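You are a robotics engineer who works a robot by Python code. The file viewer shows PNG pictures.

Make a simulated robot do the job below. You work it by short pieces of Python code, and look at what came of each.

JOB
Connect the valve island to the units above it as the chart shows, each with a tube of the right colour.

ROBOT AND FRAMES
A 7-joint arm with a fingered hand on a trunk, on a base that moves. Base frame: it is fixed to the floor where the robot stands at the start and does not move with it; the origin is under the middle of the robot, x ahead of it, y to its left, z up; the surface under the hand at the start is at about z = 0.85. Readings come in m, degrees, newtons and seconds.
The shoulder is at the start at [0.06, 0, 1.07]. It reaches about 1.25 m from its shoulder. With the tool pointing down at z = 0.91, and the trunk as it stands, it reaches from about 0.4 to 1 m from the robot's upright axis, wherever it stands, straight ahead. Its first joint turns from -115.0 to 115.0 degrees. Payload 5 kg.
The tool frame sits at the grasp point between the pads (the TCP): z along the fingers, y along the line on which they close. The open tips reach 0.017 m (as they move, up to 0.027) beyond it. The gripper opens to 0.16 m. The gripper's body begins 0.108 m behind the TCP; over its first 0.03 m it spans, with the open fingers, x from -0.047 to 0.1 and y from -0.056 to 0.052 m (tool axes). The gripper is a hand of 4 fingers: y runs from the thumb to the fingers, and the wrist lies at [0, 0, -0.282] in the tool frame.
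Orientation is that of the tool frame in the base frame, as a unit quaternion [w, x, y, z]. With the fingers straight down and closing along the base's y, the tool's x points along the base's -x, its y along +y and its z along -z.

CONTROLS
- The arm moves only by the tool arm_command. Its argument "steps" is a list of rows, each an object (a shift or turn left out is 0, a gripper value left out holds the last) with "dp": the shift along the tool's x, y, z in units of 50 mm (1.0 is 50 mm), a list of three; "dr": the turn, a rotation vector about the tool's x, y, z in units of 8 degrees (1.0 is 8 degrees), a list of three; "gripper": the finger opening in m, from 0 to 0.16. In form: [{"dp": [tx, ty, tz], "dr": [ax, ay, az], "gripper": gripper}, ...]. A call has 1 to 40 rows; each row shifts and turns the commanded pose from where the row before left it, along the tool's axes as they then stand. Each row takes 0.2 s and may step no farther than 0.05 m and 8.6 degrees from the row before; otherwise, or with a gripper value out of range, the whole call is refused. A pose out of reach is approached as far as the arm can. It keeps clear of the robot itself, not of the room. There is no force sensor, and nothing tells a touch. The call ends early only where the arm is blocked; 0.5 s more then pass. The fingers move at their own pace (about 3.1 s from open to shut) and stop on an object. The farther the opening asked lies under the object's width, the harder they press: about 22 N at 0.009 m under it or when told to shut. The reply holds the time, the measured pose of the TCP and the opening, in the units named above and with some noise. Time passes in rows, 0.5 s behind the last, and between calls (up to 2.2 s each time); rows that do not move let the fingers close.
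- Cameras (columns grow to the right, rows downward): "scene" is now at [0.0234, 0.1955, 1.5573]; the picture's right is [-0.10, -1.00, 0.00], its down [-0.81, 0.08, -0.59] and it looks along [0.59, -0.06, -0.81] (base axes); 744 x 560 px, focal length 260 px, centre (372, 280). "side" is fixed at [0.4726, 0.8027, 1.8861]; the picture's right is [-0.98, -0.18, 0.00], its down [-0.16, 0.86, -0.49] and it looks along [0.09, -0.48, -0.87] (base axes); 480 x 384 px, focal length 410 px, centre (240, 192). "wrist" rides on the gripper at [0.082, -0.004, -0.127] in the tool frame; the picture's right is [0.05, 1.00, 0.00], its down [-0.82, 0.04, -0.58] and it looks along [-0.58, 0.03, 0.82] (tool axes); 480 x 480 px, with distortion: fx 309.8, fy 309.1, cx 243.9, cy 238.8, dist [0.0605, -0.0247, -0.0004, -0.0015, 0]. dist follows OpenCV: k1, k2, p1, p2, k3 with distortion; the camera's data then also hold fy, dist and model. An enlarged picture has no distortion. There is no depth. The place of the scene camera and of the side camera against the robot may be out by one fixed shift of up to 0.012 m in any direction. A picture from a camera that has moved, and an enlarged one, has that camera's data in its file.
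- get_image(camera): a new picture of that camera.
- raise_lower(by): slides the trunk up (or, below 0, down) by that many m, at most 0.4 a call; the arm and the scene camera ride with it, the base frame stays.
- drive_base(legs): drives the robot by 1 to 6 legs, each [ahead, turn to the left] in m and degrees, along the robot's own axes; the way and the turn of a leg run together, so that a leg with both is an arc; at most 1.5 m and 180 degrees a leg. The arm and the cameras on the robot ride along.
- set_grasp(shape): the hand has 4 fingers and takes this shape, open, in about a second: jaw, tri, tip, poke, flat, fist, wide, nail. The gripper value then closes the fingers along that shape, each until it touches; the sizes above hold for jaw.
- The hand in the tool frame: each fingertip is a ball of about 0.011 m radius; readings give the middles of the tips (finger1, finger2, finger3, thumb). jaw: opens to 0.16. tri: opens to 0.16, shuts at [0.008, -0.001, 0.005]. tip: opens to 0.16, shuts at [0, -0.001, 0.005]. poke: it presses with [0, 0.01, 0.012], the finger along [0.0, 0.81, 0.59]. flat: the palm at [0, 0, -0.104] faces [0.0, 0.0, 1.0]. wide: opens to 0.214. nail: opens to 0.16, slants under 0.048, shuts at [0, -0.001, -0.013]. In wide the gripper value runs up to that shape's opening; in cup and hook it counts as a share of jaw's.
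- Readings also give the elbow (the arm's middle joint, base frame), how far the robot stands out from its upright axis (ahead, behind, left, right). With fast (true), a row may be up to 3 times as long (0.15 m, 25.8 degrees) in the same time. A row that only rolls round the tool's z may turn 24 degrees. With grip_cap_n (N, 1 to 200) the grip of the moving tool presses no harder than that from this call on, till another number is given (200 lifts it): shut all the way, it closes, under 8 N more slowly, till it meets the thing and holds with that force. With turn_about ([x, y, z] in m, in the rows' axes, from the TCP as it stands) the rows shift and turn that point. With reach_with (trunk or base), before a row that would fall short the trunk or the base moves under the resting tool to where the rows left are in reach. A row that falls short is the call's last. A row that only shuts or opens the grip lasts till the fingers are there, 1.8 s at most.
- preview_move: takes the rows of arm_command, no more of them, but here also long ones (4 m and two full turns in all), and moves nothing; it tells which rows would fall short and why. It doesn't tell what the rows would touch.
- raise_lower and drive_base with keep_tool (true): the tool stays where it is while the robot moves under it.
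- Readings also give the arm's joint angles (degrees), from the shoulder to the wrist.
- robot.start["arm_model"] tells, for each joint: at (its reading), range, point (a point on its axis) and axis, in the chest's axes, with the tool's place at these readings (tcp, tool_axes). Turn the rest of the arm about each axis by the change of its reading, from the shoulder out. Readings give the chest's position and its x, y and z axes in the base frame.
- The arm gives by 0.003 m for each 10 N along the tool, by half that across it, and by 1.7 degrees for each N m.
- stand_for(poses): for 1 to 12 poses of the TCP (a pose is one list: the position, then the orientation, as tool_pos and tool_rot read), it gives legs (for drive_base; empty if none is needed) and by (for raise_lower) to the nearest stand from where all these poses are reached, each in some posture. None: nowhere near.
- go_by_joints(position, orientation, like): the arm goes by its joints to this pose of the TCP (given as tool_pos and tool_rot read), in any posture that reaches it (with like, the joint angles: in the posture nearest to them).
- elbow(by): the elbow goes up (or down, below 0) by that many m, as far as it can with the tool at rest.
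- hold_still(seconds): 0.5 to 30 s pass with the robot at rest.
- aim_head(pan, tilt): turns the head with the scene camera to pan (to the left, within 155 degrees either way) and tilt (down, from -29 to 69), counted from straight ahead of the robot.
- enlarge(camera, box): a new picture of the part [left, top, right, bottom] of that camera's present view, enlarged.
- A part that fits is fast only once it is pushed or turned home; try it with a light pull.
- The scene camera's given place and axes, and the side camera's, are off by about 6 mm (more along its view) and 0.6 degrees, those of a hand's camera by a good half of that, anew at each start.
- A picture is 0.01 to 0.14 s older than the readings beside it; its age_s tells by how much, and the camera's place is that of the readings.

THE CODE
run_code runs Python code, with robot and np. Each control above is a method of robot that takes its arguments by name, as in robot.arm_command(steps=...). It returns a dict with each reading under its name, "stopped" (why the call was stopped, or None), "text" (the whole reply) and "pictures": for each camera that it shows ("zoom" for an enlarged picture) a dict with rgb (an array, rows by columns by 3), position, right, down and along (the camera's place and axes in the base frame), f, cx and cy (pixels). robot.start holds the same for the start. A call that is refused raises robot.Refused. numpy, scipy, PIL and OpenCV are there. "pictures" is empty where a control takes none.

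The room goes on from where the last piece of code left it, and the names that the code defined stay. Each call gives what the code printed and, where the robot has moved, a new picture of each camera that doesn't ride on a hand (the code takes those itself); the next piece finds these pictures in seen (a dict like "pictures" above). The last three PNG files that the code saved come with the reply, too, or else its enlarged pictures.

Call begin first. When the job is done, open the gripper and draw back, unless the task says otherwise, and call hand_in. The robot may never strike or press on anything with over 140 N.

Request:
begin()

```text
The code runs in /workdir/runs/start0.
clock: 0.0
tool_pos: [0.6609, 0.3228, 1.2171]
tool_rot: [0.0, 0.0, 1.0, 0.0]
opening: 0.16
shape: jaw
fingertips: [[0.0297, 0.0912, 0.007], [0.0001, 0.0903, 0.007], [-0.0294, 0.0899, 0.0066], [-0.0005, -0.0922, 0.0041]]
joint angles: [-13.6, 21.9, 20.9, 77.1, -7.7, 82.3, -55.9]
elbow: [0.2754, 0.0663, 1.5169]
trunk travel left (down, up): [-0.425, 0.565]
robot x, y, heading: [0.0027, 0.0045, 0.2]
stands out: [0.716, 0.31, 0.425, 0.35]
chest position: [-0.0, -0.0009, 1.0704]
chest axes: [[1.0, 0.0, -0.0001], [0.0, 1.0, -0.0002], [0.0001, 0.0002, 1.0]]
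head pan, tilt: [-5.5, 54.0]
at 0 s; pictures: scene, side
```

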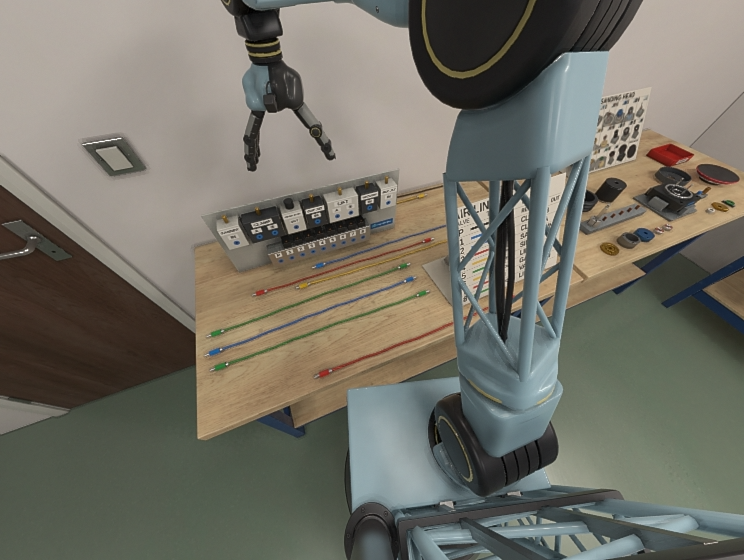

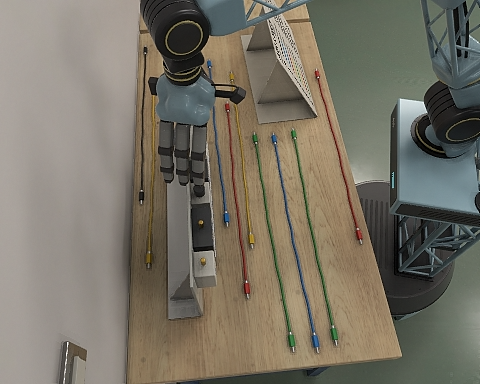

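```python
print(robot.start.keys())
print(robot.start['arm_model'])
for k,v in robot.start['pictures'].items():
    print(k,{a:b for a,b in v.items() if a!='rgb'})
r=robot.enlarge(camera='scene',box=[195,150,415,315])
print(r['text'])
r=robot.enlarge(camera='scene',box=[410,160,610,330])
r=robot.get_image(camera='wrist')
from PIL import Image
Image.fromarray(r['pictures']['wrist']['rgb']).save('w.png')
print(r['text'])
```

```text
dict_keys(['stopped', 'text', 'clock', 'tool_pos', 'tool_rot', 'opening', 'shape', 'fingertips', 'joint angles', 'elbow', 'trunk travel left (down, up)', 'robot x, y, heading', 'stands out', 'chest position', 'chest axes', 'head pan, tilt', 'pictures', 'arm_model'])
{'at': [-13.61, 21.89, 20.89, 77.15, -7.69, 82.34, -55.85], 'range': [[-112.0, 112.0], [-18.0, 155.0], [-147.0, 147.0], [2.0, 147.0], [-164.0, 164.0], [-115.0, 115.0], [-172.0, 172.0]], 'point': [[0.0599, -0.0002, -0.0999], [0.0599, -0.0002, 0.0001], [0.1142, 0.0129, 0.1391], [0.2735, 0.0673, 0.4483], [0.4024, 0.1478, 0.4711], [0.6594, 0.3221, 0.4294], [0.6594, 0.3222, 0.3594]], 'axis': [[0.0001, 0.0002, -1.0], [-0.2354, 0.9719, 0.0001], [0.3622, 0.0876, 0.928], [-0.5415, 0.8301, 0.133], [0.8202, 0.5564, -0.133], [-0.5613, 0.8276, 0.0005], [0.0, 0.0006, -1.0]], 'slides': [False, False, False, False, False, False, False], 'tcp': [0.6594, 0.3223, 0.1477], 'tool_axes': [[-1.0, -0.0001, 0.0], [-0.0001, 1.0, 0.0006], [0.0, 0.0006, -1.0]]}
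scene {'position': array([0.0234, 0.1955, 1.5573]), 'right': array([-9.570e-02, -9.954e-01,  2.000e-04]), 'down': array([-0.8051,  0.0773, -0.588 ]), 'along': array([ 0.5853, -0.0564, -0.8088]), 'f': 260.4, 'cx': 372.0, 'cy': 280.0, 'age_s': 0.032}
wrist {'position': array([0.5804, 0.317 , 1.3446]), 'right': array([-5.220e-02,  9.987e-01, -1.000e-04]), 'down': array([0.8153, 0.0426, 0.5774]), 'along': array([ 0.5766,  0.0301, -0.8165]), 'f': 309.8, 'cx': 243.9, 'cy': 238.8, 'fy': 309.1, 'dist': array([ 0.0605, -0.0247, -0.0004, -0.0015,  0.    ]), 'model': 'radial', 'age_s': 0.041}
side {'position': array([0.4726, 0.8027, 1.8861]), 'right': array([-0.9828, -0.1847,  0.    ]), 'down': array([-0.1609,  0.8559, -0.4916]), 'along': array([ 0.0908, -0.4831, -0.8708]), 'f': 409.6, 'cx': 240.0, 'cy': 192.0, 'age_s': 0.059}
3.38 times; it has an f, cx and cy of its own
taken
at 0 s; pictures: w.png
```

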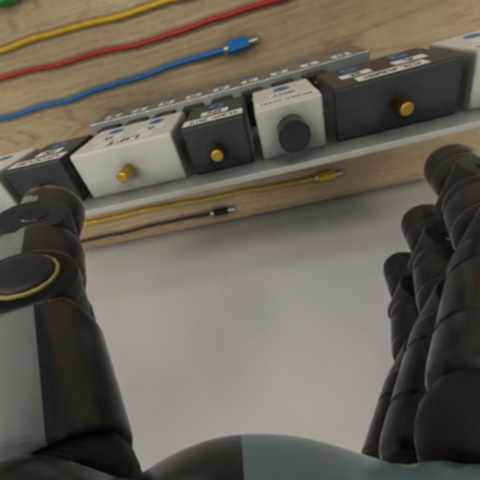

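```python
def zoom(cam,box,name):
    r=robot.enlarge(camera=cam,box=box)
    p=r['pictures']['zoom']
    Image.fromarray(p['rgb']).save(name)
    return p
z1=zoom('scene',[195,160,415,300],'z1.png')
z2=zoom('scene',[420,160,600,330],'z2.png')
z3=zoom('side',[110,20,400,380],'z3.png')
print(z1['rgb'].shape)
```

```text
(560, 744, 3)
at 0 s; pictures: z1.png, z2.png, z3.png
```

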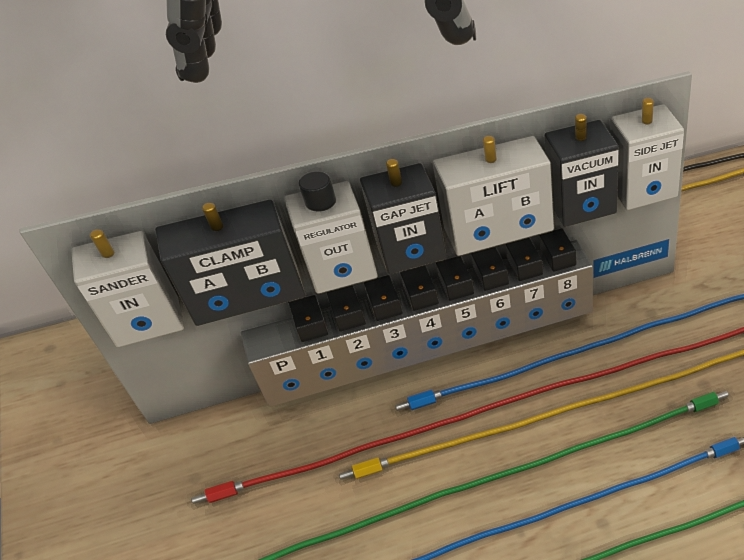

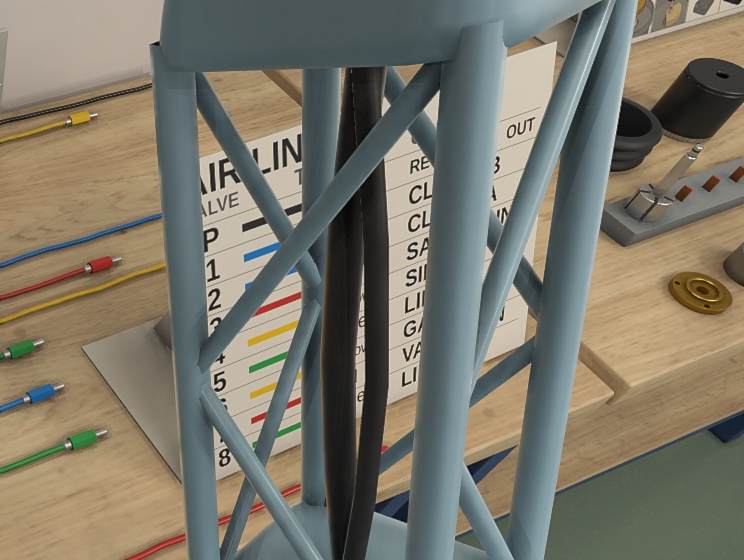

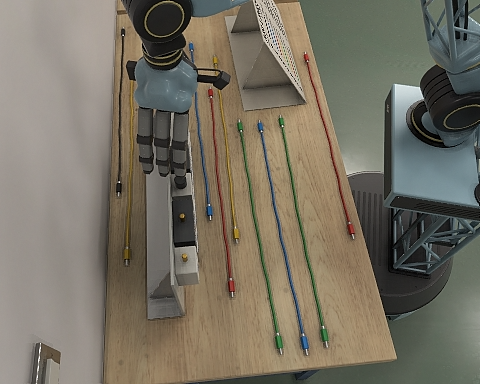

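```python
import time, cv2
from scipy.spatial.transform import Rotation as Rot
np.set_printoptions(precision=4,suppress=True,linewidth=160)
def q2R(q): return Rot.from_quat([q[1],q[2],q[3],q[0]]).as_matrix()
def R2q(R):
    x,y,z,w=Rot.from_matrix(R).as_quat(); return [float(w),float(x),float(y),float(z)]
def ray(p,uv):
    u,v=uv
    if 'dist' in p and p['dist'] is not None:
        K=np.array([[p['f'],0,p['cx']],[0,p.get('fy',p['f']),p['cy']],[0,0,1.]])
        x,y=cv2.undistortPoints(np.array([[[u,v]]],float),K,np.array(p['dist']))[0,0]
    else:
        x=(u-p['cx'])/p['f']; y=(v-p['cy'])/p.get('fy',p['f'])
    d=np.array(p['along'])+x*np.array(p['right'])+y*np.array(p['down'])
    return np.array(p['position']),d/np.linalg.norm(d)
def proj(p,X):
    X=np.atleast_2d(X)-p['position']
    c=np.stack([X@p['right'],X@p['down'],X@p['along']],1)
    x=c[:,0]/c[:,2];y=c[:,1]/c[:,2]
    if 'dist' in p and p['dist'] is not None:
        k1,k2,p1,p2,k3=p['dist'];r2=x*x+y*y;s=1+k1*r2+k2*r2*r2+k3*r2**3
        x,y=x*s+2*p1*x*y+p2*(r2+2*x*x),y*s+p1*(r2+2*y*y)+2*p2*x*y
    o=np.stack([p['f']*x+p['cx'],p.get('fy',p['f'])*y+p['cy']],1)
    return o[0] if len(o)==1 else o
def onz(p,uv,z):
    o,d=ray(p,uv); return o+d*(z-o[2])/d[2]
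def onplane(p,uv,P0,n):
    o,d=ray(p,uv); return o+d*((np.array(P0)-o)@n)/(d@n)
def tri(obs):
    A=np.zeros((3,3));b=np.zeros(3);rs=[ray(p,uv) for p,uv in obs]
    for o,d in rs:
        M=np.eye(3)-np.outer(d,d);A+=M;b+=M@o
    X=np.linalg.solve(A,b)
    return X,[float(np.linalg.norm(np.cross(X-o,d))) for o,d in rs]
S0=robot.start['pictures']['scene'];D0=robot.start['pictures']['side']
for nm,a,b in [('green1',(216,334),(291,340)),('blue',(213,353),(315,341)),('green2',(219,368),(334,334)),('red',(323,373),(359,234)),('red2',(260,292),(247,288)),('corner',(197,440),(401,357))]:
    print(nm,tri([(S0,a),(D0,b)]))
for uv in [(128,383),(140,0),(401,357),(305,0),(167,318),(202,316),(261,123),(318,117),(243,36)]:
    print(uv,onz(D0,uv,0.85))
```

```text
green1 (array([0.3826, 0.6114, 0.8585]), [0.0025947434162917533, 0.0025947434162919432])
blue (array([0.3255, 0.6038, 0.8601]), [0.003426239172351915, 0.003426239172351923])
green2 (array([0.2821, 0.5785, 0.8582]), [0.002935726934612974, 0.0029357269346129487])
red (array([0.2383, 0.3038, 0.863 ]), [0.000385222354609485, 0.0003852223546094021])
red2 (array([0.5107, 0.5065, 0.8653]), [0.0006577373162774729, 0.0006577373162773223])
corner (array([0.1194, 0.5976, 0.8426]), [0.0016440259971585536, 0.0016440259971586422])
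(128, 383) [0.7406 0.7712 0.85  ]
(140, 0) [ 1.1298 -0.5551  0.85  ]
(401, 357) [0.1233 0.5982 0.85  ]
(305, 0) [ 0.4892 -0.6755  0.85  ]
(167, 318) [0.692  0.6132 0.85  ]
(202, 316) [0.608  0.5925 0.85  ]
(261, 123) [ 0.5614 -0.0345  0.85  ]
(318, 117) [ 0.3838 -0.093   0.85  ]
(243, 36) [ 0.6922 -0.4257  0.85  ]
at 0 s; pictures: none, as the robot has not moved
```

```python
ST={'r':robot.start}
def upd(r):
    if 'tool_pos' in r: ST['r']=r
    return r
def pose():
    r=ST['r']; return np.array(r['tool_pos'],float),q2R(r['tool_rot'])
def mkrows(p0,R0,p1,R1,step=0.04,rstep=7.0,n=None):
    rv=Rot.from_matrix(R0.T@R1).as_rotvec()
    if n is None: n=max(1,int(np.ceil(np.linalg.norm(p1-p0)/step)),int(np.ceil(np.degrees(np.linalg.norm(rv))/rstep)))
    rows=[];Rp=R0
    for i in range(n):
        rows.append({'dp':[float(a) for a in Rp.T@(p1-p0)/n/0.05],'dr':[float(a) for a in np.degrees(rv)/n/8]})
        Rp=Rp@Rot.from_rotvec(rv/n).as_matrix()
    return rows
def send(rows,**kw):
    for i in range(0,len(rows),40):
        r=upd(robot.arm_command(steps=rows[i:i+40],**kw))
        if r['stopped']: print('STOPPED',r['stopped']); break
    return r
def path(wps,step=0.04,rstep=7.0,start=None):
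    p,R=start if start is not None else pose();rows=[]
    for p1,R1 in wps:
        p1=np.array(p1,float); R1=R if R1 is None else R1
        rows+=mkrows(p,R,p1,R1,step,rstep);p,R=p1,R1
    return rows
def goto(p1,R1=None,step=0.04,rstep=7.0,grip=None,**kw):
    rows=path([(p1,R1)],step,rstep)
    if grip is not None: rows[0]['gripper']=float(grip)
    return send(rows,**kw)
def Rz(a): return Rot.from_euler('z',a,degrees=True).as_matrix()
def Ry(a): return Rot.from_euler('y',a,degrees=True).as_matrix()
def Rx(a): return Rot.from_euler('x',a,degrees=True).as_matrix()
RD=np.diag([-1.,1,-1])
def show(r=None):
    r=r or ST['r']
    for k in ['clock','tool_pos','tool_rot','opening','joint angles','elbow','chest position']: print(k,r.get(k),end='; ')
    print()
p,R=pose()
wps=[(p+[0,0,0.08],R)]
for a in (-20,-40,-60,-85): wps.append((Rz(a)@(p+[0,0,0.08]),Rz(a)@R))
rows=path(wps)
print(len(rows),robot.preview_move(steps=rows[:40])['text'])
r=send(rows);print(r['text'])
```

```text
32 would fall short: row 32 (row 32: the arm would meet the robot's body; short by 0.029 m and 2.0 degrees; another posture of the arm reaches the last pose; with reach_with the robot looks for a place from which the rows are in reach)
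fingertips at the last pose, as now bent (base frame): [[0.464, -0.593, 1.29], [0.467, -0.623, 1.29], [0.469, -0.653, 1.29], [0.285, -0.638, 1.293]]
clock: 7.4
tool_pos: [0.3973, -0.6103, 1.2972]
tool_rot: [-0.001, 0.661, 0.75, 0.001]
opening: 0.16
shape: jaw
fingertips: [[0.0299, 0.0904, 0.0065], [-0.001, 0.0897, 0.0058], [-0.0299, 0.0899, 0.0054], [-0.0005, -0.0922, 0.0041]]
joint angles: [29.3, 32.5, -58.5, 62.8, 27.7, 98.0, -86.4]
elbow: [0.2908, -0.1724, 1.4765]
out of reach, approached as far as the arm can: row 32 (row 32: the arm would meet the robot's body; short by 0.028 m and 2.0 degrees)
joints allow a turn about the tool's z of: [270.0, 0.0]
trunk travel left (down, up): [-0.425, 0.565]
robot x, y, heading: [0.0027, 0.0045, 0.2]
stands out: [0.504, 0.31, 0.35, 0.664]
chest position: [0.0, 0.0003, 1.069]
chest axes: [[1.0, 0.0002, -0.0001], [-0.0002, 1.0, 0.0002], [0.0001, -0.0002, 1.0]]
head pan, tilt: [-5.5, 54.0]
at 7 s; pictures: scene, side
```

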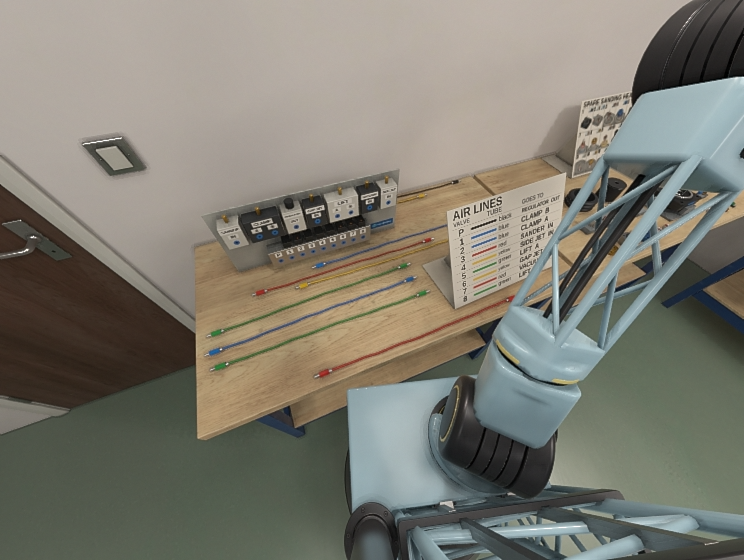

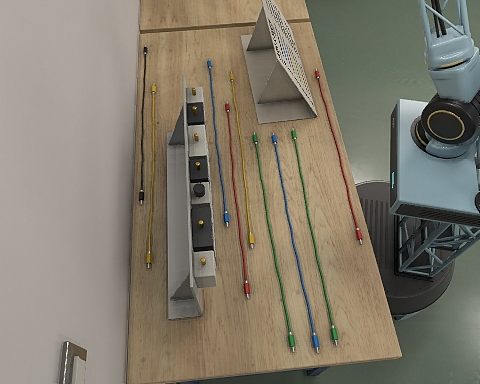

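```python
S1=seen['scene'];D1=seen['side']
r=upd(robot.elbow(by=-0.1));show()
zc=zoom('scene',[430,165,600,315],'z1.png')
zp=zoom('scene',[195,160,415,300],'z2.png')
zd=zoom('side',[130,60,290,330],'z3.png')
```

```text
clock 9.2; tool_pos [0.3971, -0.61, 1.2978]; tool_rot [0.0, 0.66, 0.751, 0.001]; opening 0.16; joint angles [23.0, 51.6, -97.5, 63.1, 56.9, 112.0, -102.5]; elbow [0.3999, -0.1905, 1.3856]; chest position [0.0004, -0.0007, 1.0716];
at 9 s; pictures: scene, side, z1.png, z2.png, z3.png
```

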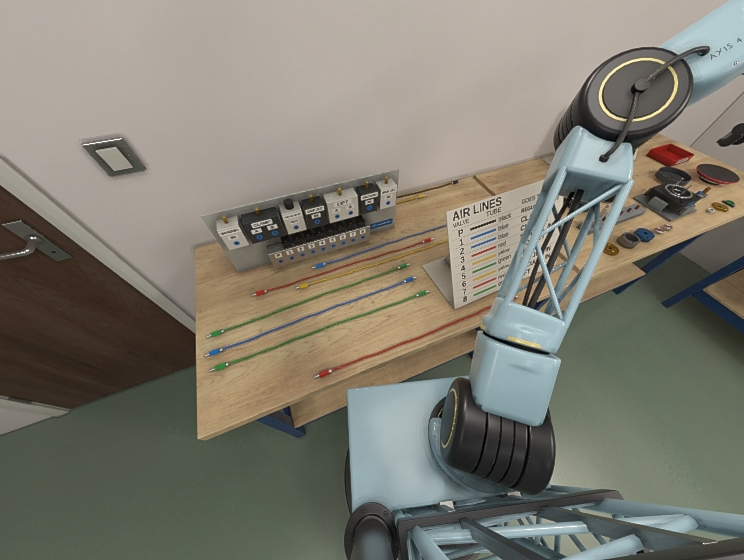

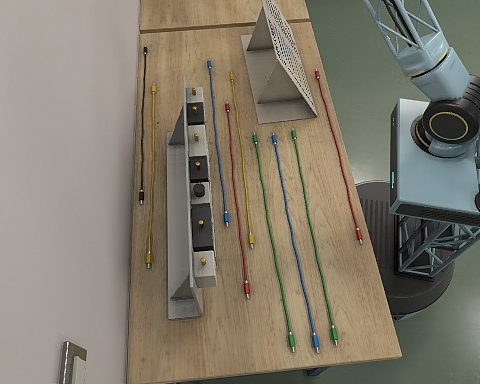

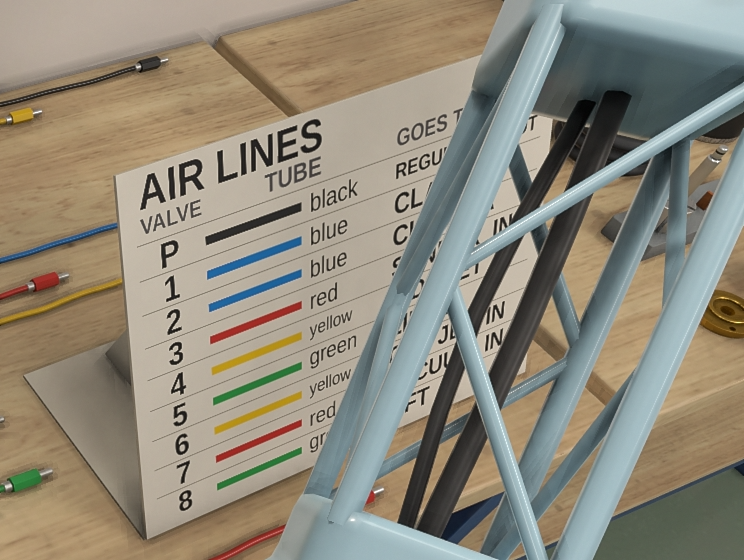

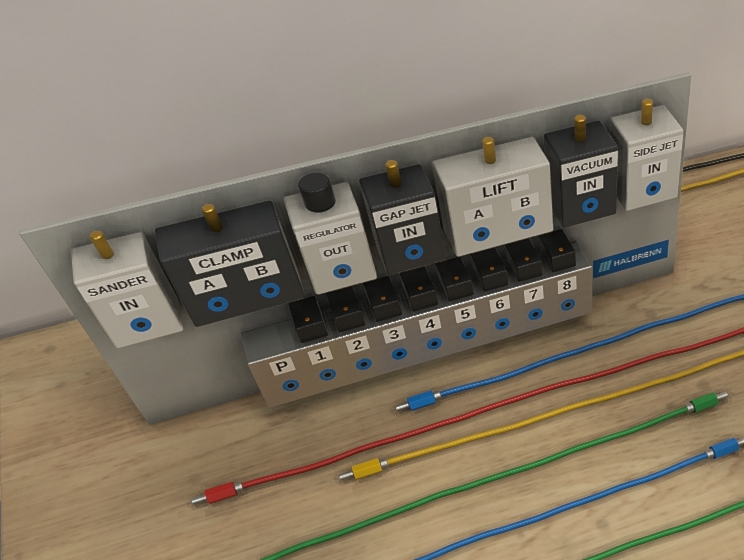

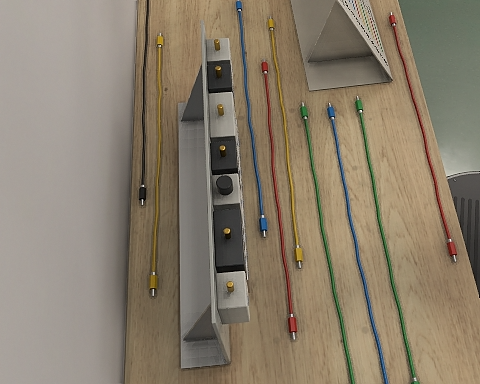

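```python
r=upd(robot.elbow(by=0.25));show()
zc=zoom('scene',[430,165,600,315],'z1.png')
```

```text
clock 11.1; tool_pos [0.3966, -0.6099, 1.298]; tool_rot [-0.001, 0.661, 0.75, 0.0]; opening 0.16; joint angles [27.1, 34.6, -64.5, 62.8, 31.3, 99.3, -88.6]; elbow [0.3082, -0.1713, 1.4702]; chest position [0.0001, -0.0013, 1.07];
at 11 s; pictures: scene, side, z1.png
```

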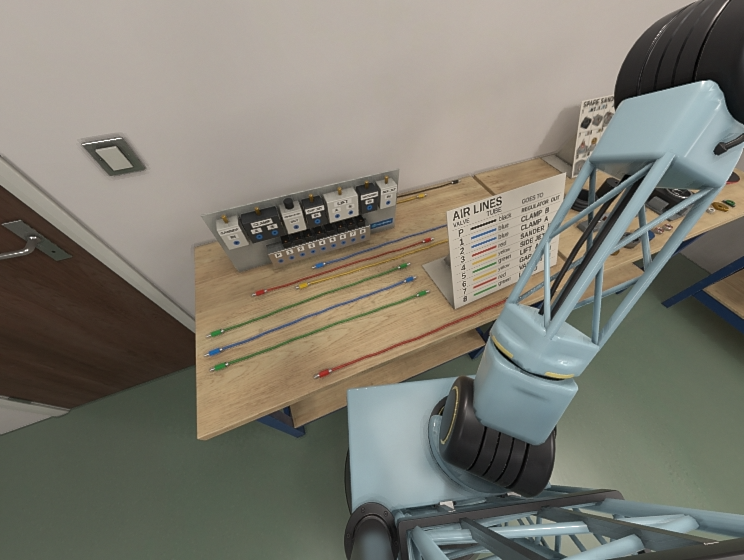

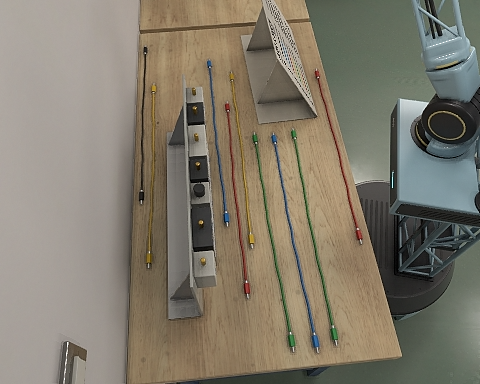

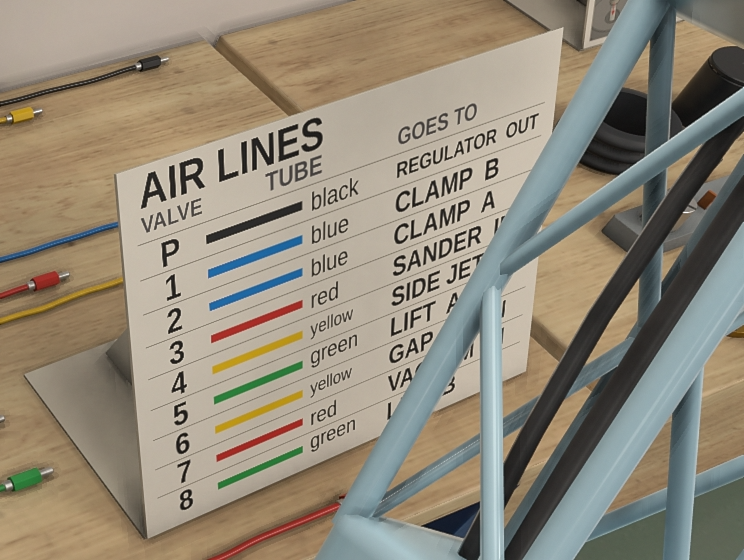

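```python
pins=[((97,236),(230,283)),((208,209),(227,231)),((315,183),(224,182)),((391,164),(222,148)),((488,142),(220,106)),((580,119),(219,69)),((647,103),(217,42))]
P=[]
for a,b in pins:
    X,e=tri([(zp,a),(zd,b)]);P.append(X);print(X,e)
P=np.array(P);d=P[0]-P[-1];print(np.degrees(np.arctan2(-d[0],d[1])))
for a,b in [((150,421),(228,364)),((21,233),(215,324)),((690,73),(203,20))]:
    print(tri([(zp,a),(zd,b)]))
for a,b in [((220,492),(293,325)),((367,469),(299,256)),((422,400),(263,224))]:
    print(tri([(zp,a),(zd,b)]))
```

```text
[0.599  0.5332 1.0992] [0.0006732788278825588, 0.0006732788278825966]
[0.6231 0.4532 1.0985] [0.0007967351448077988, 0.0007967351448076601]
[0.6477 0.3711 1.0983] [0.0015575305992640174, 0.001557530599263793]
[0.6658 0.3097 1.0989] [0.0020102926258194613, 0.002010292625819246]
[0.689  0.2278 1.0987] [0.0019567634796946393, 0.0019567634796948574]
[0.7107 0.1477 1.0997] [0.003941126999463481, 0.003941126999463434]
[0.7294 0.086  1.0993] [0.004128276031670683, 0.004128276031670619]
16.254134845766966
(array([0.6088, 0.5934, 0.8565]), [0.0007080211728764514, 0.0007080211728763505])
(array([0.6066, 0.5937, 1.0995]), [0.0006141651879332885, 0.0006141651879331362])
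(array([0.7664, 0.0415, 1.1035]), [0.0041436588438682935, 0.004143658843868221])
(array([0.5101, 0.5069, 0.8632]), [0.0009030962413160552, 0.0009030962413162578])
(array([0.5235, 0.3722, 0.8609]), [0.0026355993805703194, 0.002635599380570543])
(array([0.6032, 0.3205, 0.8632]), [0.001858925301269173, 0.001858925301269078])
at 11 s; pictures: none, as the robot has not moved
```

```python
A0=16.25
TW=Rz(A0)
def W(d,t,z): return TW@np.array([d,t,z],float)
def T(X): return np.asarray(X)@TW
def RT(yaw=0,tilt=35,roll=0): return Rz(A0+yaw)@Rx(roll)@Ry(-tilt)@RD
p,R=pose()
wps=[]
for a in (20,40,60,85): wps.append((Rz(a)@p,Rz(a)@R))
wps.append((W(0.58,0.12,1.22),RT(0,15)))
wps.append((W(0.55,0.12,1.06),RT(0,35)))
rows=path(wps);print(len(rows))
print(robot.preview_move(steps=rows[:40])['text'])
r=send(rows);show()
r=upd(robot.set_grasp(shape='tip'));print(r['text'])
def wrist(name=None):
    r=robot.get_image(camera='wrist');p=r['pictures']['wrist']
    if name: Image.fromarray(p['rgb']).save(name)
    return p
w=wrist('w.png')
```

```text
38
every row is in reach
fingertips at the last pose, as now bent (base frame): [[0.451, 0.349, 1.037], [0.475, 0.356, 1.055], [0.498, 0.363, 1.072], [0.524, 0.181, 1.056]]
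clock 19.2; tool_pos [0.4954, 0.2694, 1.0587]; tool_rot [0.296, -0.135, 0.944, 0.044]; opening 0.16; joint angles [-22.2, -6.2, 15.1, 138.7, -36.2, 17.6, -36.7]; elbow [0.0425, 0.0053, 1.5709]; chest position [0.0008, 0.0005, 1.0702]; 
clock: 20.1
tool_pos: [0.4968, 0.2687, 1.0585]
tool_rot: [0.296, -0.134, 0.945, 0.043]
opening: 0.16
shape: tip
fingertips: [[0.0298, 0.122, -0.012], [-0.001, 0.0897, 0.0058], [-0.0306, 0.1221, -0.0126], [0.0, -0.093, 0.004]]
joint angles: [-22.2, -6.1, 15.1, 138.6, -36.1, 17.7, -36.8]
elbow: [0.0451, 0.0035, 1.5715]
trunk travel left (down, up): [-0.425, 0.565]
robot x, y, heading: [0.0027, 0.0045, 0.2]
stands out: [0.544, 0.31, 0.407, 0.35]
chest position: [0.0009, 0.0006, 1.0701]
chest axes: [[1.0, 0.0, 0.0], [0.0, 1.0, -0.0001], [0.0, 0.0001, 1.0]]
head pan, tilt: [-5.5, 54.0]
at 20 s; pictures: scene, side, w.png
```

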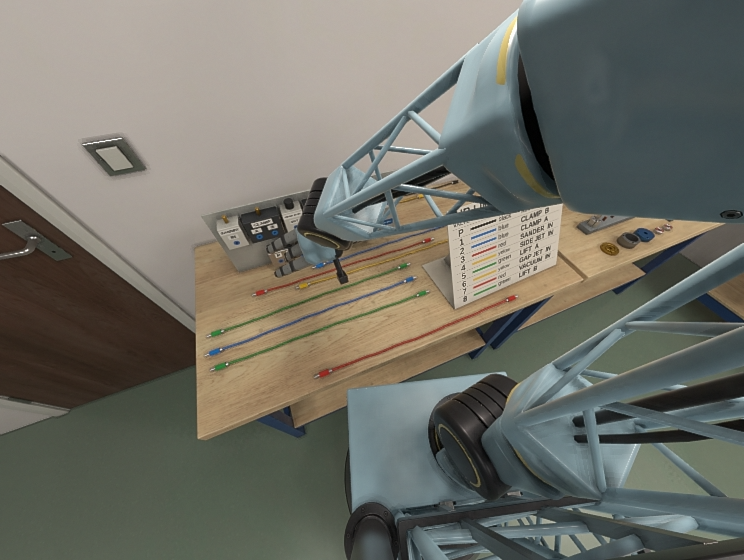

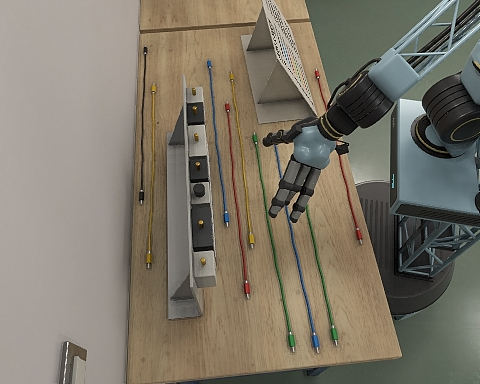

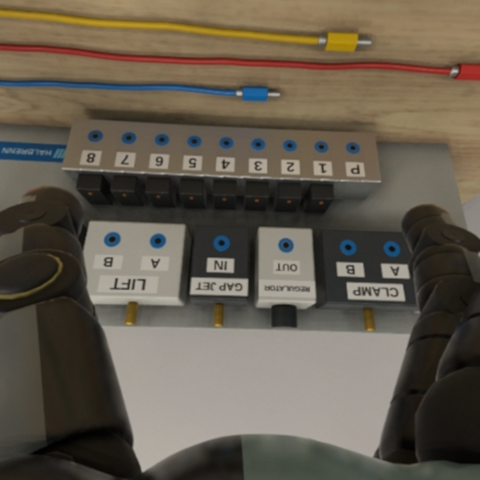

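```python
zc=zoom('scene',[440,195,580,315],'z1.png')
za=zoom('wrist',[230,20,390,180],'z2.png')
zb=zoom('wrist',[210,200,330,320],'z3.png')
print({a:b for a,b in za.items() if a!='rgb'},za['rgb'].shape)
print({a:b for a,b in w.items() if a!='rgb'})
```

```text
{'position': array([0.3659, 0.225 , 1.116 ]), 'right': array([-0.3204,  0.9469, -0.0266]), 'down': array([0.315 , 0.133 , 0.9397]), 'along': array([ 0.8933,  0.2927, -0.3409]), 'f': 939.6, 'cx': 42.0, 'cy': 652.8, 'age_s': 0.023} (480, 480, 3)
{'position': array([0.3659, 0.225 , 1.116 ]), 'right': array([-0.3204,  0.9469, -0.0266]), 'down': array([0.315 , 0.133 , 0.9397]), 'along': array([ 0.8933,  0.2927, -0.3409]), 'f': 309.8, 'cx': 243.9, 'cy': 238.8, 'fy': 309.1, 'dist': array([ 0.0605, -0.0247, -0.0004, -0.0015,  0.    ]), 'model': 'radial', 'age_s': 0.023}
at 20 s; pictures: z1.png, z2.png, z3.png
```

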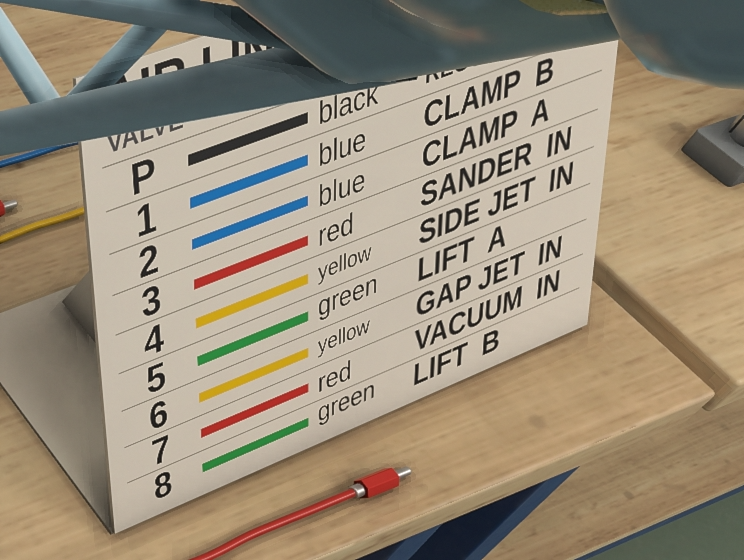

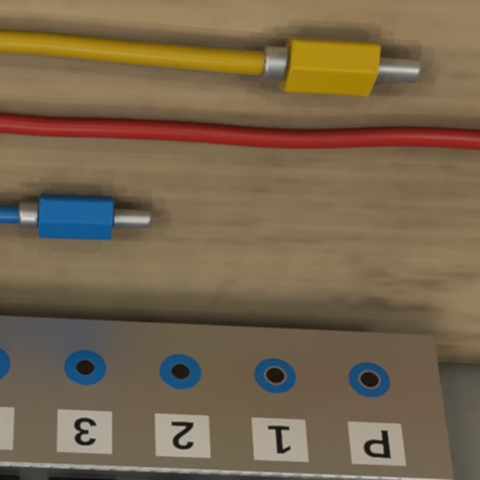

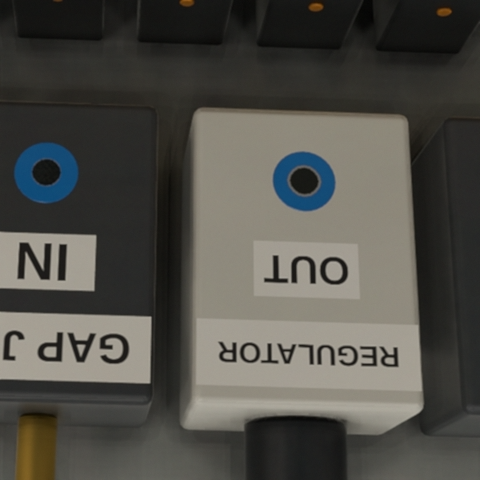

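```python
names=['P','1','2','3','4','5','6','7','8','SANDER','CLAMPA','CLAMPB','REG','GAP','LIFTA','LIFTB','VAC','SIDE']
zpuv=[(290,385),(327,375),(363,364),(399,354),(434,343),(468,334),(502,324),(535,314),(567,304),(141,324),(217,304),(269,290),(342,271),(413,252),(481,234),(526,222),(589,205),(653,188)]
wuv={'P':(353,148),'1':(321,147),'2':(290,146),'3':(258,144),'4':(227,143),'5':(194,141),'6':(162,139),'7':(129,138),'8':(95,136),'CLAMPA':(392,249),'CLAMPB':(348,247),'REG':(286,245),'GAP':(222,243),'LIFTA':(158,240),'LIFTB':(112,239)}
PORT={}
for n_,a in zip(names,zpuv):
    if n_ in wuv:
        X,e=tri([(zp,a),(w,wuv[n_])]);PORT[n_]=X;print(n_,T(X),e)
dm=np.mean([T(PORT[k])[0] for k in ['CLAMPA','CLAMPB','REG','GAP','LIFTA','LIFTB']])
for n_,a in zip(names,zpuv):
    if n_ not in wuv:
        PORT[n_]=onplane(zp,a,W(dm,0,0),TW[:,0]);print(n_,T(PORT[n_]))
def rings(p,minA=60):
    im=cv2.GaussianBlur(p['rgb'].astype(np.float32),(0,0),0.8)
    s=(im[...,2]-im[...,0])/(im[...,2]+im[...,0]+10)
    m=((s>0.3)&(im[...,2]>45)).astype(np.uint8)
    cs,h=cv2.findContours(m,cv2.RETR_CCOMP,cv2.CHAIN_APPROX_NONE);out=[]
    for i,c in enumerate(cs):
        if h[0][i][3]<0 and h[0][i][2]>=0 and len(c)>=12 and cv2.contourArea(c)>minA:
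            e=cv2.fitEllipse(c);A=np.pi*e[1][0]*e[1][1]/4
            if abs(cv2.contourArea(c)/A-1)<0.04: out.append((np.array(e[0])+0.5,e[1]))
    return out
print(rings(za),rings(zb))
print(rings(w,30))
```

```text
P [0.731  0.2562 0.8749] [0.0019118684515212875, 0.001911868451521327]
1 [0.7326 0.2181 0.8735] [0.0027930433814771383, 0.0027930433814770186]
2 [0.733 0.18  0.874] [0.0028996812040170982, 0.0028996812040170575]
3 [0.7325 0.1412 0.8739] [0.0034104431649756425, 0.0034104431649758147]
4 [0.7266 0.1036 0.8803] [0.0032261598269797344, 0.003226159826979749]
5 [0.7131 0.0678 0.8917] [0.004240177590027287, 0.004240177590027326]
6 [0.7063 0.0332 0.8978] [0.0036283847365369414, 0.0036283847365369483]
7 [ 0.7011 -0.0007  0.9036] [0.0031659283574578196, 0.0031659283574577996]
8 [ 0.7003 -0.0356  0.905 ] [0.003337830561633885, 0.0033378305616338635]
CLAMPA [0.7228 0.2836 1.0072] [0.00263770530628357, 0.002637705306283865]
CLAMPB [0.7243 0.2378 1.0064] [0.002883854063938643, 0.002883854063938874]
REG [0.7217 0.1714 1.0082] [0.003181208156618136, 0.0031812081566181677]
GAP [0.718  0.1048 1.0108] [0.003682551438467237, 0.003682551438467119]
LIFTA [0.7148 0.0403 1.0125] [0.0035533085708453235, 0.0035533085708453556]
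LIFTB [ 0.7106 -0.0029  1.0155] [0.003732786918639554, 0.003732786918639549]
SANDER [0.7187 0.3491 1.0077]
VAC [ 0.7187 -0.0654  1.0117]
SIDE [ 0.7187 -0.1325  1.0123]
[(array([369.3994, 379.9661]), (31.64480209350586, 39.52961730957031)), (array([275.1326, 375.958 ]), (32.11678695678711, 39.672454833984375)), (array([180.3889, 371.8374]), (32.70277786254883, 39.64264678955078)), (array([ 85.0963, 367.5156]), (33.735435485839844, 40.00183868408203))] [(array([304.0668, 181.4835]), (55.94731903076172, 60.569156646728516)), (array([ 46.3699, 172.6661]), (60.36145782470703, 64.27365112304688))]
[(array([391.9365, 249.0232]), (14.391646385192871, 17.331649780273438)), (array([348.3438, 247.5519]), (14.81265640258789, 16.9663028717041)), (array([286.0684, 245.4421]), (11.464424133300781, 12.481653213500977)), (array([221.6031, 243.2067]), (15.316142082214355, 16.29434585571289)), (array([157.9335, 241.1118]), (11.686868667602539, 13.63829517364502)), (array([112.3981, 239.5147]), (11.382204055786133, 14.51588249206543)), (array([289.8253, 145.974 ]), (8.685446739196777, 11.237354278564453)), (array([258.1683, 144.5824]), (9.384519577026367, 11.27633285522461)), (array([226.5   , 143.0966]), (8.939162254333496, 11.662863731384277)), (array([194.3089, 141.5327]), (8.574854850769043, 11.315733909606934)), (array([161.9766, 139.9466]), (8.799859046936035, 11.233606338500977)), (array([128.9114, 138.3719]), (8.285934448242188, 11.656949996948242))]
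at 20 s; pictures: none, as the robot has not moved
```

```python
r=goto(W(0.58,0.12,1.18),RT(0,35))
r=upd(robot.drive_base(legs=[[-0.16,0],[0,16]]));print(r['text'])
p,R=pose();print(T(p))
r=goto(W(0.55,0.12,1.06),RT(0,35));show()
w2=wrist('w.png')
print([(k,proj(w2,PORT[k]).round(1)) for k in ['4','GAP','REG']]);print([c.round(1) for c,_ in rings(w2,30)])
```

```text
clock: 23.9
tool_pos: [0.2668, 0.4091, 1.18]
tool_rot: [0.29, -0.265, 0.916, 0.084]
opening: 0.16
shape: tip
fingertips: [[0.0299, 0.1242, -0.0156], [-0.001, 0.0897, 0.0058], [-0.0295, 0.1235, -0.0143], [0.0, -0.093, 0.004]]
joint angles: [-28.2, -10.9, 7.7, 126.1, -18.6, 32.5, -57.2]
elbow: [-0.1439, -0.0182, 1.5717]
trunk travel left (down, up): [-0.425, 0.565]
robot x, y, heading: [-0.1616, -0.0038, 15.7]
stands out: [0.57, 0.31, 0.418, 0.35]
chest position: [-0.1602, -0.0006, 1.0696]
chest axes: [[0.962, 0.2731, 0.0001], [-0.2731, 0.962, -0.0001], [-0.0001, 0.0001, 1.0]]
head pan, tilt: [-5.5, 54.0]
[0.3706 0.3181 1.18  ]
clock 26.6; tool_pos [0.4937, 0.2705, 1.0616]; tool_rot [0.297, -0.133, 0.944, 0.042]; opening 0.16; joint angles [-14.5, 7.8, -5.3, 122.9, -17.0, 15.4, -65.8]; elbow [-0.0068, 0.0686, 1.5579]; chest position [-0.1601, -0.0005, 1.0696]; 
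[('4', array([227.4, 142.2])), ('GAP', array([222.8, 241.2])), ('REG', array([285.3, 242.5]))]
[array([388.5, 247. ]), array([345.1, 245.5]), array([283.4, 243.4]), array([219.5, 241.3]), array([156.6, 239.1]), array([111.5, 237.5]), array([287.6, 144.7]), array([256.2, 143.4]), array([224.9, 142.1]), array([192.9, 140.6]), array([160.9, 139. ]), array([128.1, 137.2])]
at 27 s; pictures: scene, side, w.png
```

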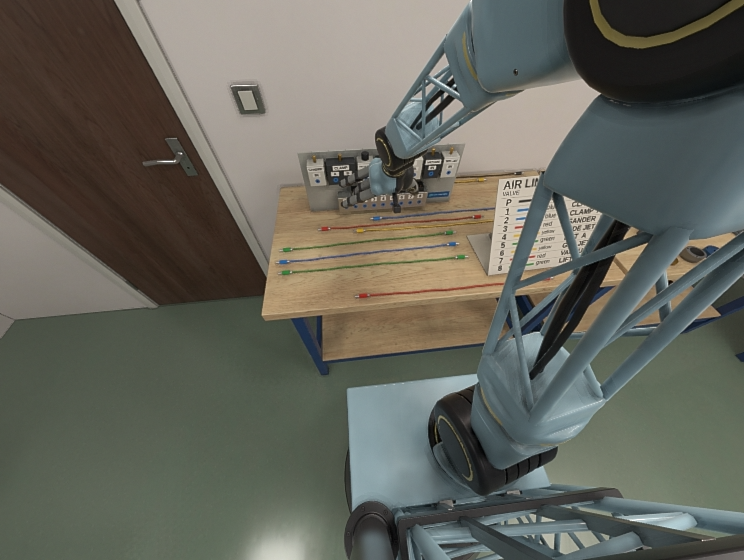

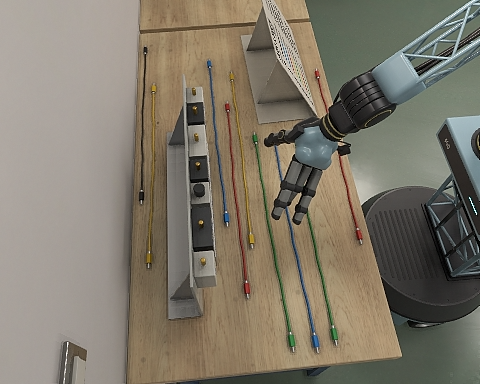

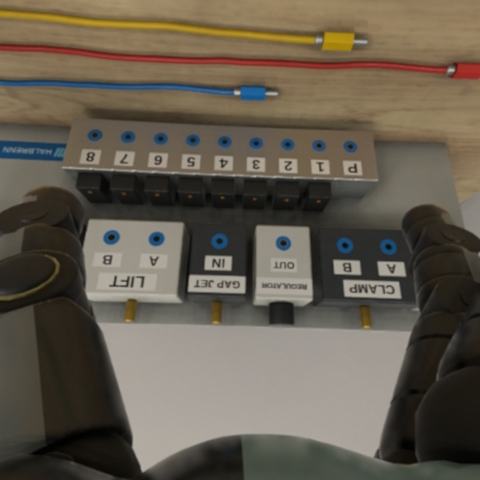

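```python
ps=[];qs=[]
for i in range(6):
    r=upd(robot.hold_still(seconds=0.5));ps.append(r['tool_pos']);qs.append(r['tool_rot'])
print(np.std(ps,0),np.std(qs,0))
r=robot.get_image(camera='wrist');print(r.keys())
for k in ['P','1','2','3','4','5','6','7','8']:
    i=['P','1','2','3','4','5','6','7','8'].index(k)
    PORT[k]=onplane(w,wuv[k],W(0.715,0,0),TW[:,0])
for k in wuv: PORT[k]=onplane(w,wuv[k],W(0.715,0,0),TW[:,0])
CAL=[]
def avgpose(n=3):
    ps=[ST['r']['tool_pos']];Rs=[q2R(ST['r']['tool_rot'])]
    for i in range(n):
        r=upd(robot.hold_still(seconds=0.5));ps.append(r['tool_pos']);Rs.append(q2R(r['tool_rot']))
    return np.mean(ps,0),Rot.from_matrix(Rs).mean().as_matrix()
def calview():
    pa,Ra=avgpose(3)
    p,R=pose();wv=wrist();obs={}
    for x0 in (0,110,220,320):
        for y0 in (0,110,220,320):
            pr={k:proj(wv,X) for k,X in PORT.items()}
            if not any(x0+10<u<x0+150 and y0+10<v<y0+150 for u,v in pr.values()): continue
            z=robot.enlarge(camera='wrist',box=[x0,y0,x0+160,y0+160])['pictures']['zoom']
            for c,ax in rings(z,300):
                dd={k:np.linalg.norm(proj(z,X)-c) for k,X in PORT.items()};k=min(dd,key=dd.get)
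                if dd[k]<max(ax)*1.1: obs.setdefault(k,[]).append([(c[0]-z['cx'])/z['f'],(c[1]-z['cy'])/z['f']])
    C=np.stack([wv['right'],wv['down'],wv['along']],1)
    CAL.append(dict(p=pa,R=Ra,obs={k:np.mean(v,0) for k,v in obs.items()},camp=R.T@(wv['position']-p),camR=R.T@C))
    print(T(pa),list(obs),CAL[-1]['camp'])
    return wv
t0=time.time()
calview()
for pp,RR in [((0.62,0.12,1.03),RT(0,35)),((0.60,0.26,1.0),RT(0,40)),((0.62,0.2,0.94),RT(0,35)),((0.62,0.02,0.94),RT(0,35)),((0.6,-0.03,1.03),RT(0,35))]:
    goto(W(*pp),RR);wv=calview()
print(time.time()-t0)
Image.fromarray(wv['rgb']).save('w.png')
```

```text
[0.0001 0.0004 0.0003] [0. 0. 0. 0.]
dict_keys(['stopped', 'text', 'taken', 'pictures'])
[0.5498 0.1202 1.0606] ['7', '8', 'LIFTA', 'LIFTB', '3', '4', '5', '6', 'GAP', 'P', '1', '2', 'CLAMPB', 'REG', 'CLAMPA'] [ 0.0816 -0.0055 -0.1262]
[0.6198 0.1204 1.0307] ['6', '7', '8', 'LIFTA', '3', '4', '5', 'GAP', '1', '2', 'REG', 'P', 'CLAMPB'] [ 0.0819 -0.0048 -0.1261]
[0.5997 0.2582 0.9999] ['2', '3', '4', '5', 'REG', 'P', '1', 'CLAMPA', 'CLAMPB', 'SANDER'] [ 0.0805 -0.0051 -0.1273]
[0.6193 0.1997 0.9414] ['4', '1', '2', '3', 'REG', 'P', 'CLAMPA', 'CLAMPB'] [ 0.0825 -0.0044 -0.1272]
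[0.6187 0.0217 0.9389] ['6', '7', '8', 'LIFTA', 'LIFTB', '4', '5', 'GAP', '1', '3'] [ 0.0815 -0.0056 -0.1255]
[ 0.6002 -0.0308  1.0304] ['SIDE', '8', 'VAC', '5', '6', '7', 'LIFTA', 'LIFTB', '2', '3', '4', 'GAP'] [ 0.0808 -0.0051 -0.1273]
64.46311044692993
at 48 s; pictures: scene, side, w.png
```

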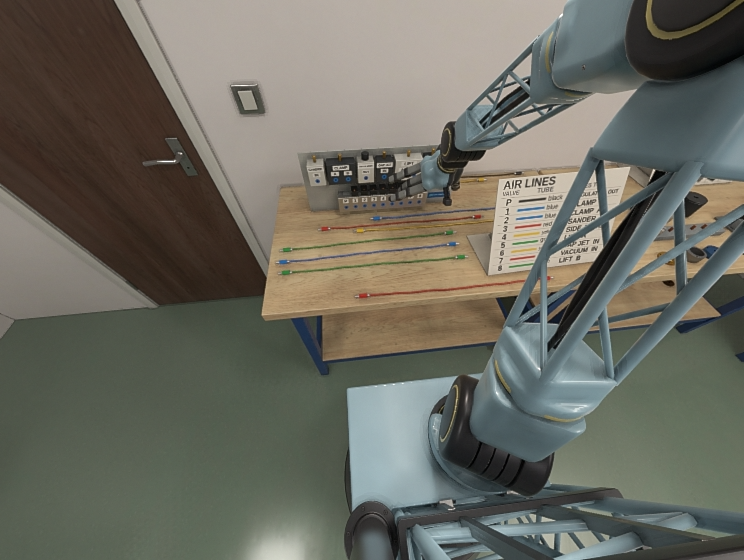

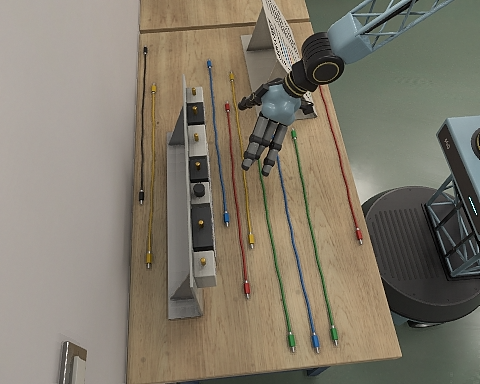

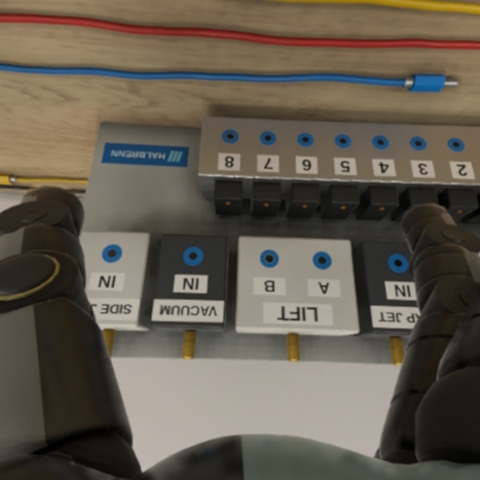

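```python
for i in range(5):
    r=upd(robot.hold_still(seconds=0.5));wv=wrist();print(r['tool_pos'],r['tool_rot'],wv['position'],wv['along'],wv['right'])
for pp,RR in [((0.57,0.10,1.05),RT(0,35)),((0.58,0.12,1.02),RT(-35,35)),((0.58,0.14,1.02),RT(35,35)),((0.57,0.14,1.03),RT(0,35,30)),((0.57,0.14,1.03),RT(0,35,-30)),((0.6,0.14,1.0),RT(0,60)),((0.6,0.14,0.98),RT(0,10))]:
    goto(W(*pp),RR)
    if pp!=(0.57,0.10,1.05): wv=calview()
```

```text
[0.5851, 0.1379, 1.0288] [0.297, -0.135, 0.944, 0.043] [0.4523 0.095  1.087 ] [ 0.8935  0.2936 -0.3398] [-0.3213  0.9466 -0.0271]
[0.5851, 0.1378, 1.0287] [0.297, -0.135, 0.944, 0.043] [0.4523 0.0949 1.087 ] [ 0.8935  0.2935 -0.3398] [-0.3213  0.9466 -0.0271]
[0.5851, 0.1378, 1.0288] [0.297, -0.135, 0.944, 0.043] [0.4523 0.0949 1.087 ] [ 0.8935  0.2935 -0.3398] [-0.3213  0.9466 -0.0272]
[0.5851, 0.1378, 1.0287] [0.297, -0.135, 0.944, 0.043] [0.4523 0.0949 1.087 ] [ 0.8935  0.2935 -0.3398] [-0.3213  0.9466 -0.0271]
[0.5851, 0.1378, 1.0288] [0.297, -0.135, 0.944, 0.043] [0.4523 0.0949 1.0871] [ 0.8936  0.2935 -0.3398] [-0.3212  0.9466 -0.0272]
[0.5811 0.1186 1.0196] ['SIDE', '8', '7', '6', 'VAC', 'LIFTB', 'LIFTA', '4', '3', '5', 'GAP', '2', '1', 'REG'] [ 0.0797 -0.0037 -0.1272]
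[0.58   0.1396 1.0199] ['4', '5', '6', 'GAP', '2', '3', 'P', '1', 'CLAMPB', 'REG', 'SANDER', 'CLAMPA'] [ 0.0819 -0.0054 -0.1255]
[0.5705 0.1405 1.0303] ['5', '4', 'LIFTA', '2', '1', 'P', 'REG', '3', 'GAP', 'CLAMPB', 'CLAMPA', 'SANDER'] [ 0.0825 -0.0039 -0.1249]
[0.5696 0.1406 1.0293] ['6', '7', '8', 'LIFTA', '3', '4', '5', 'GAP', 'P', '1', '2', 'CLAMPB', 'REG', 'CLAMPA'] [ 0.0815 -0.0062 -0.1278]
[0.6002 0.139  0.9995] ['5', '6', '7', '8', 'LIFTA', '3', '4', 'GAP', '1', '2', 'CLAMPB', 'REG', 'P', 'CLAMPA'] [ 0.0811 -0.0037 -0.1263]
[0.6006 0.1415 0.9814] ['5', '6', '3', '4', 'GAP', 'P', '1', '2', 'CLAMPB', 'REG'] [ 0.0805 -0.0048 -0.1272]
at 79 s; pictures: scene, side, 226_zoom.png, 227_zoom.png, 228_zoom.png
```

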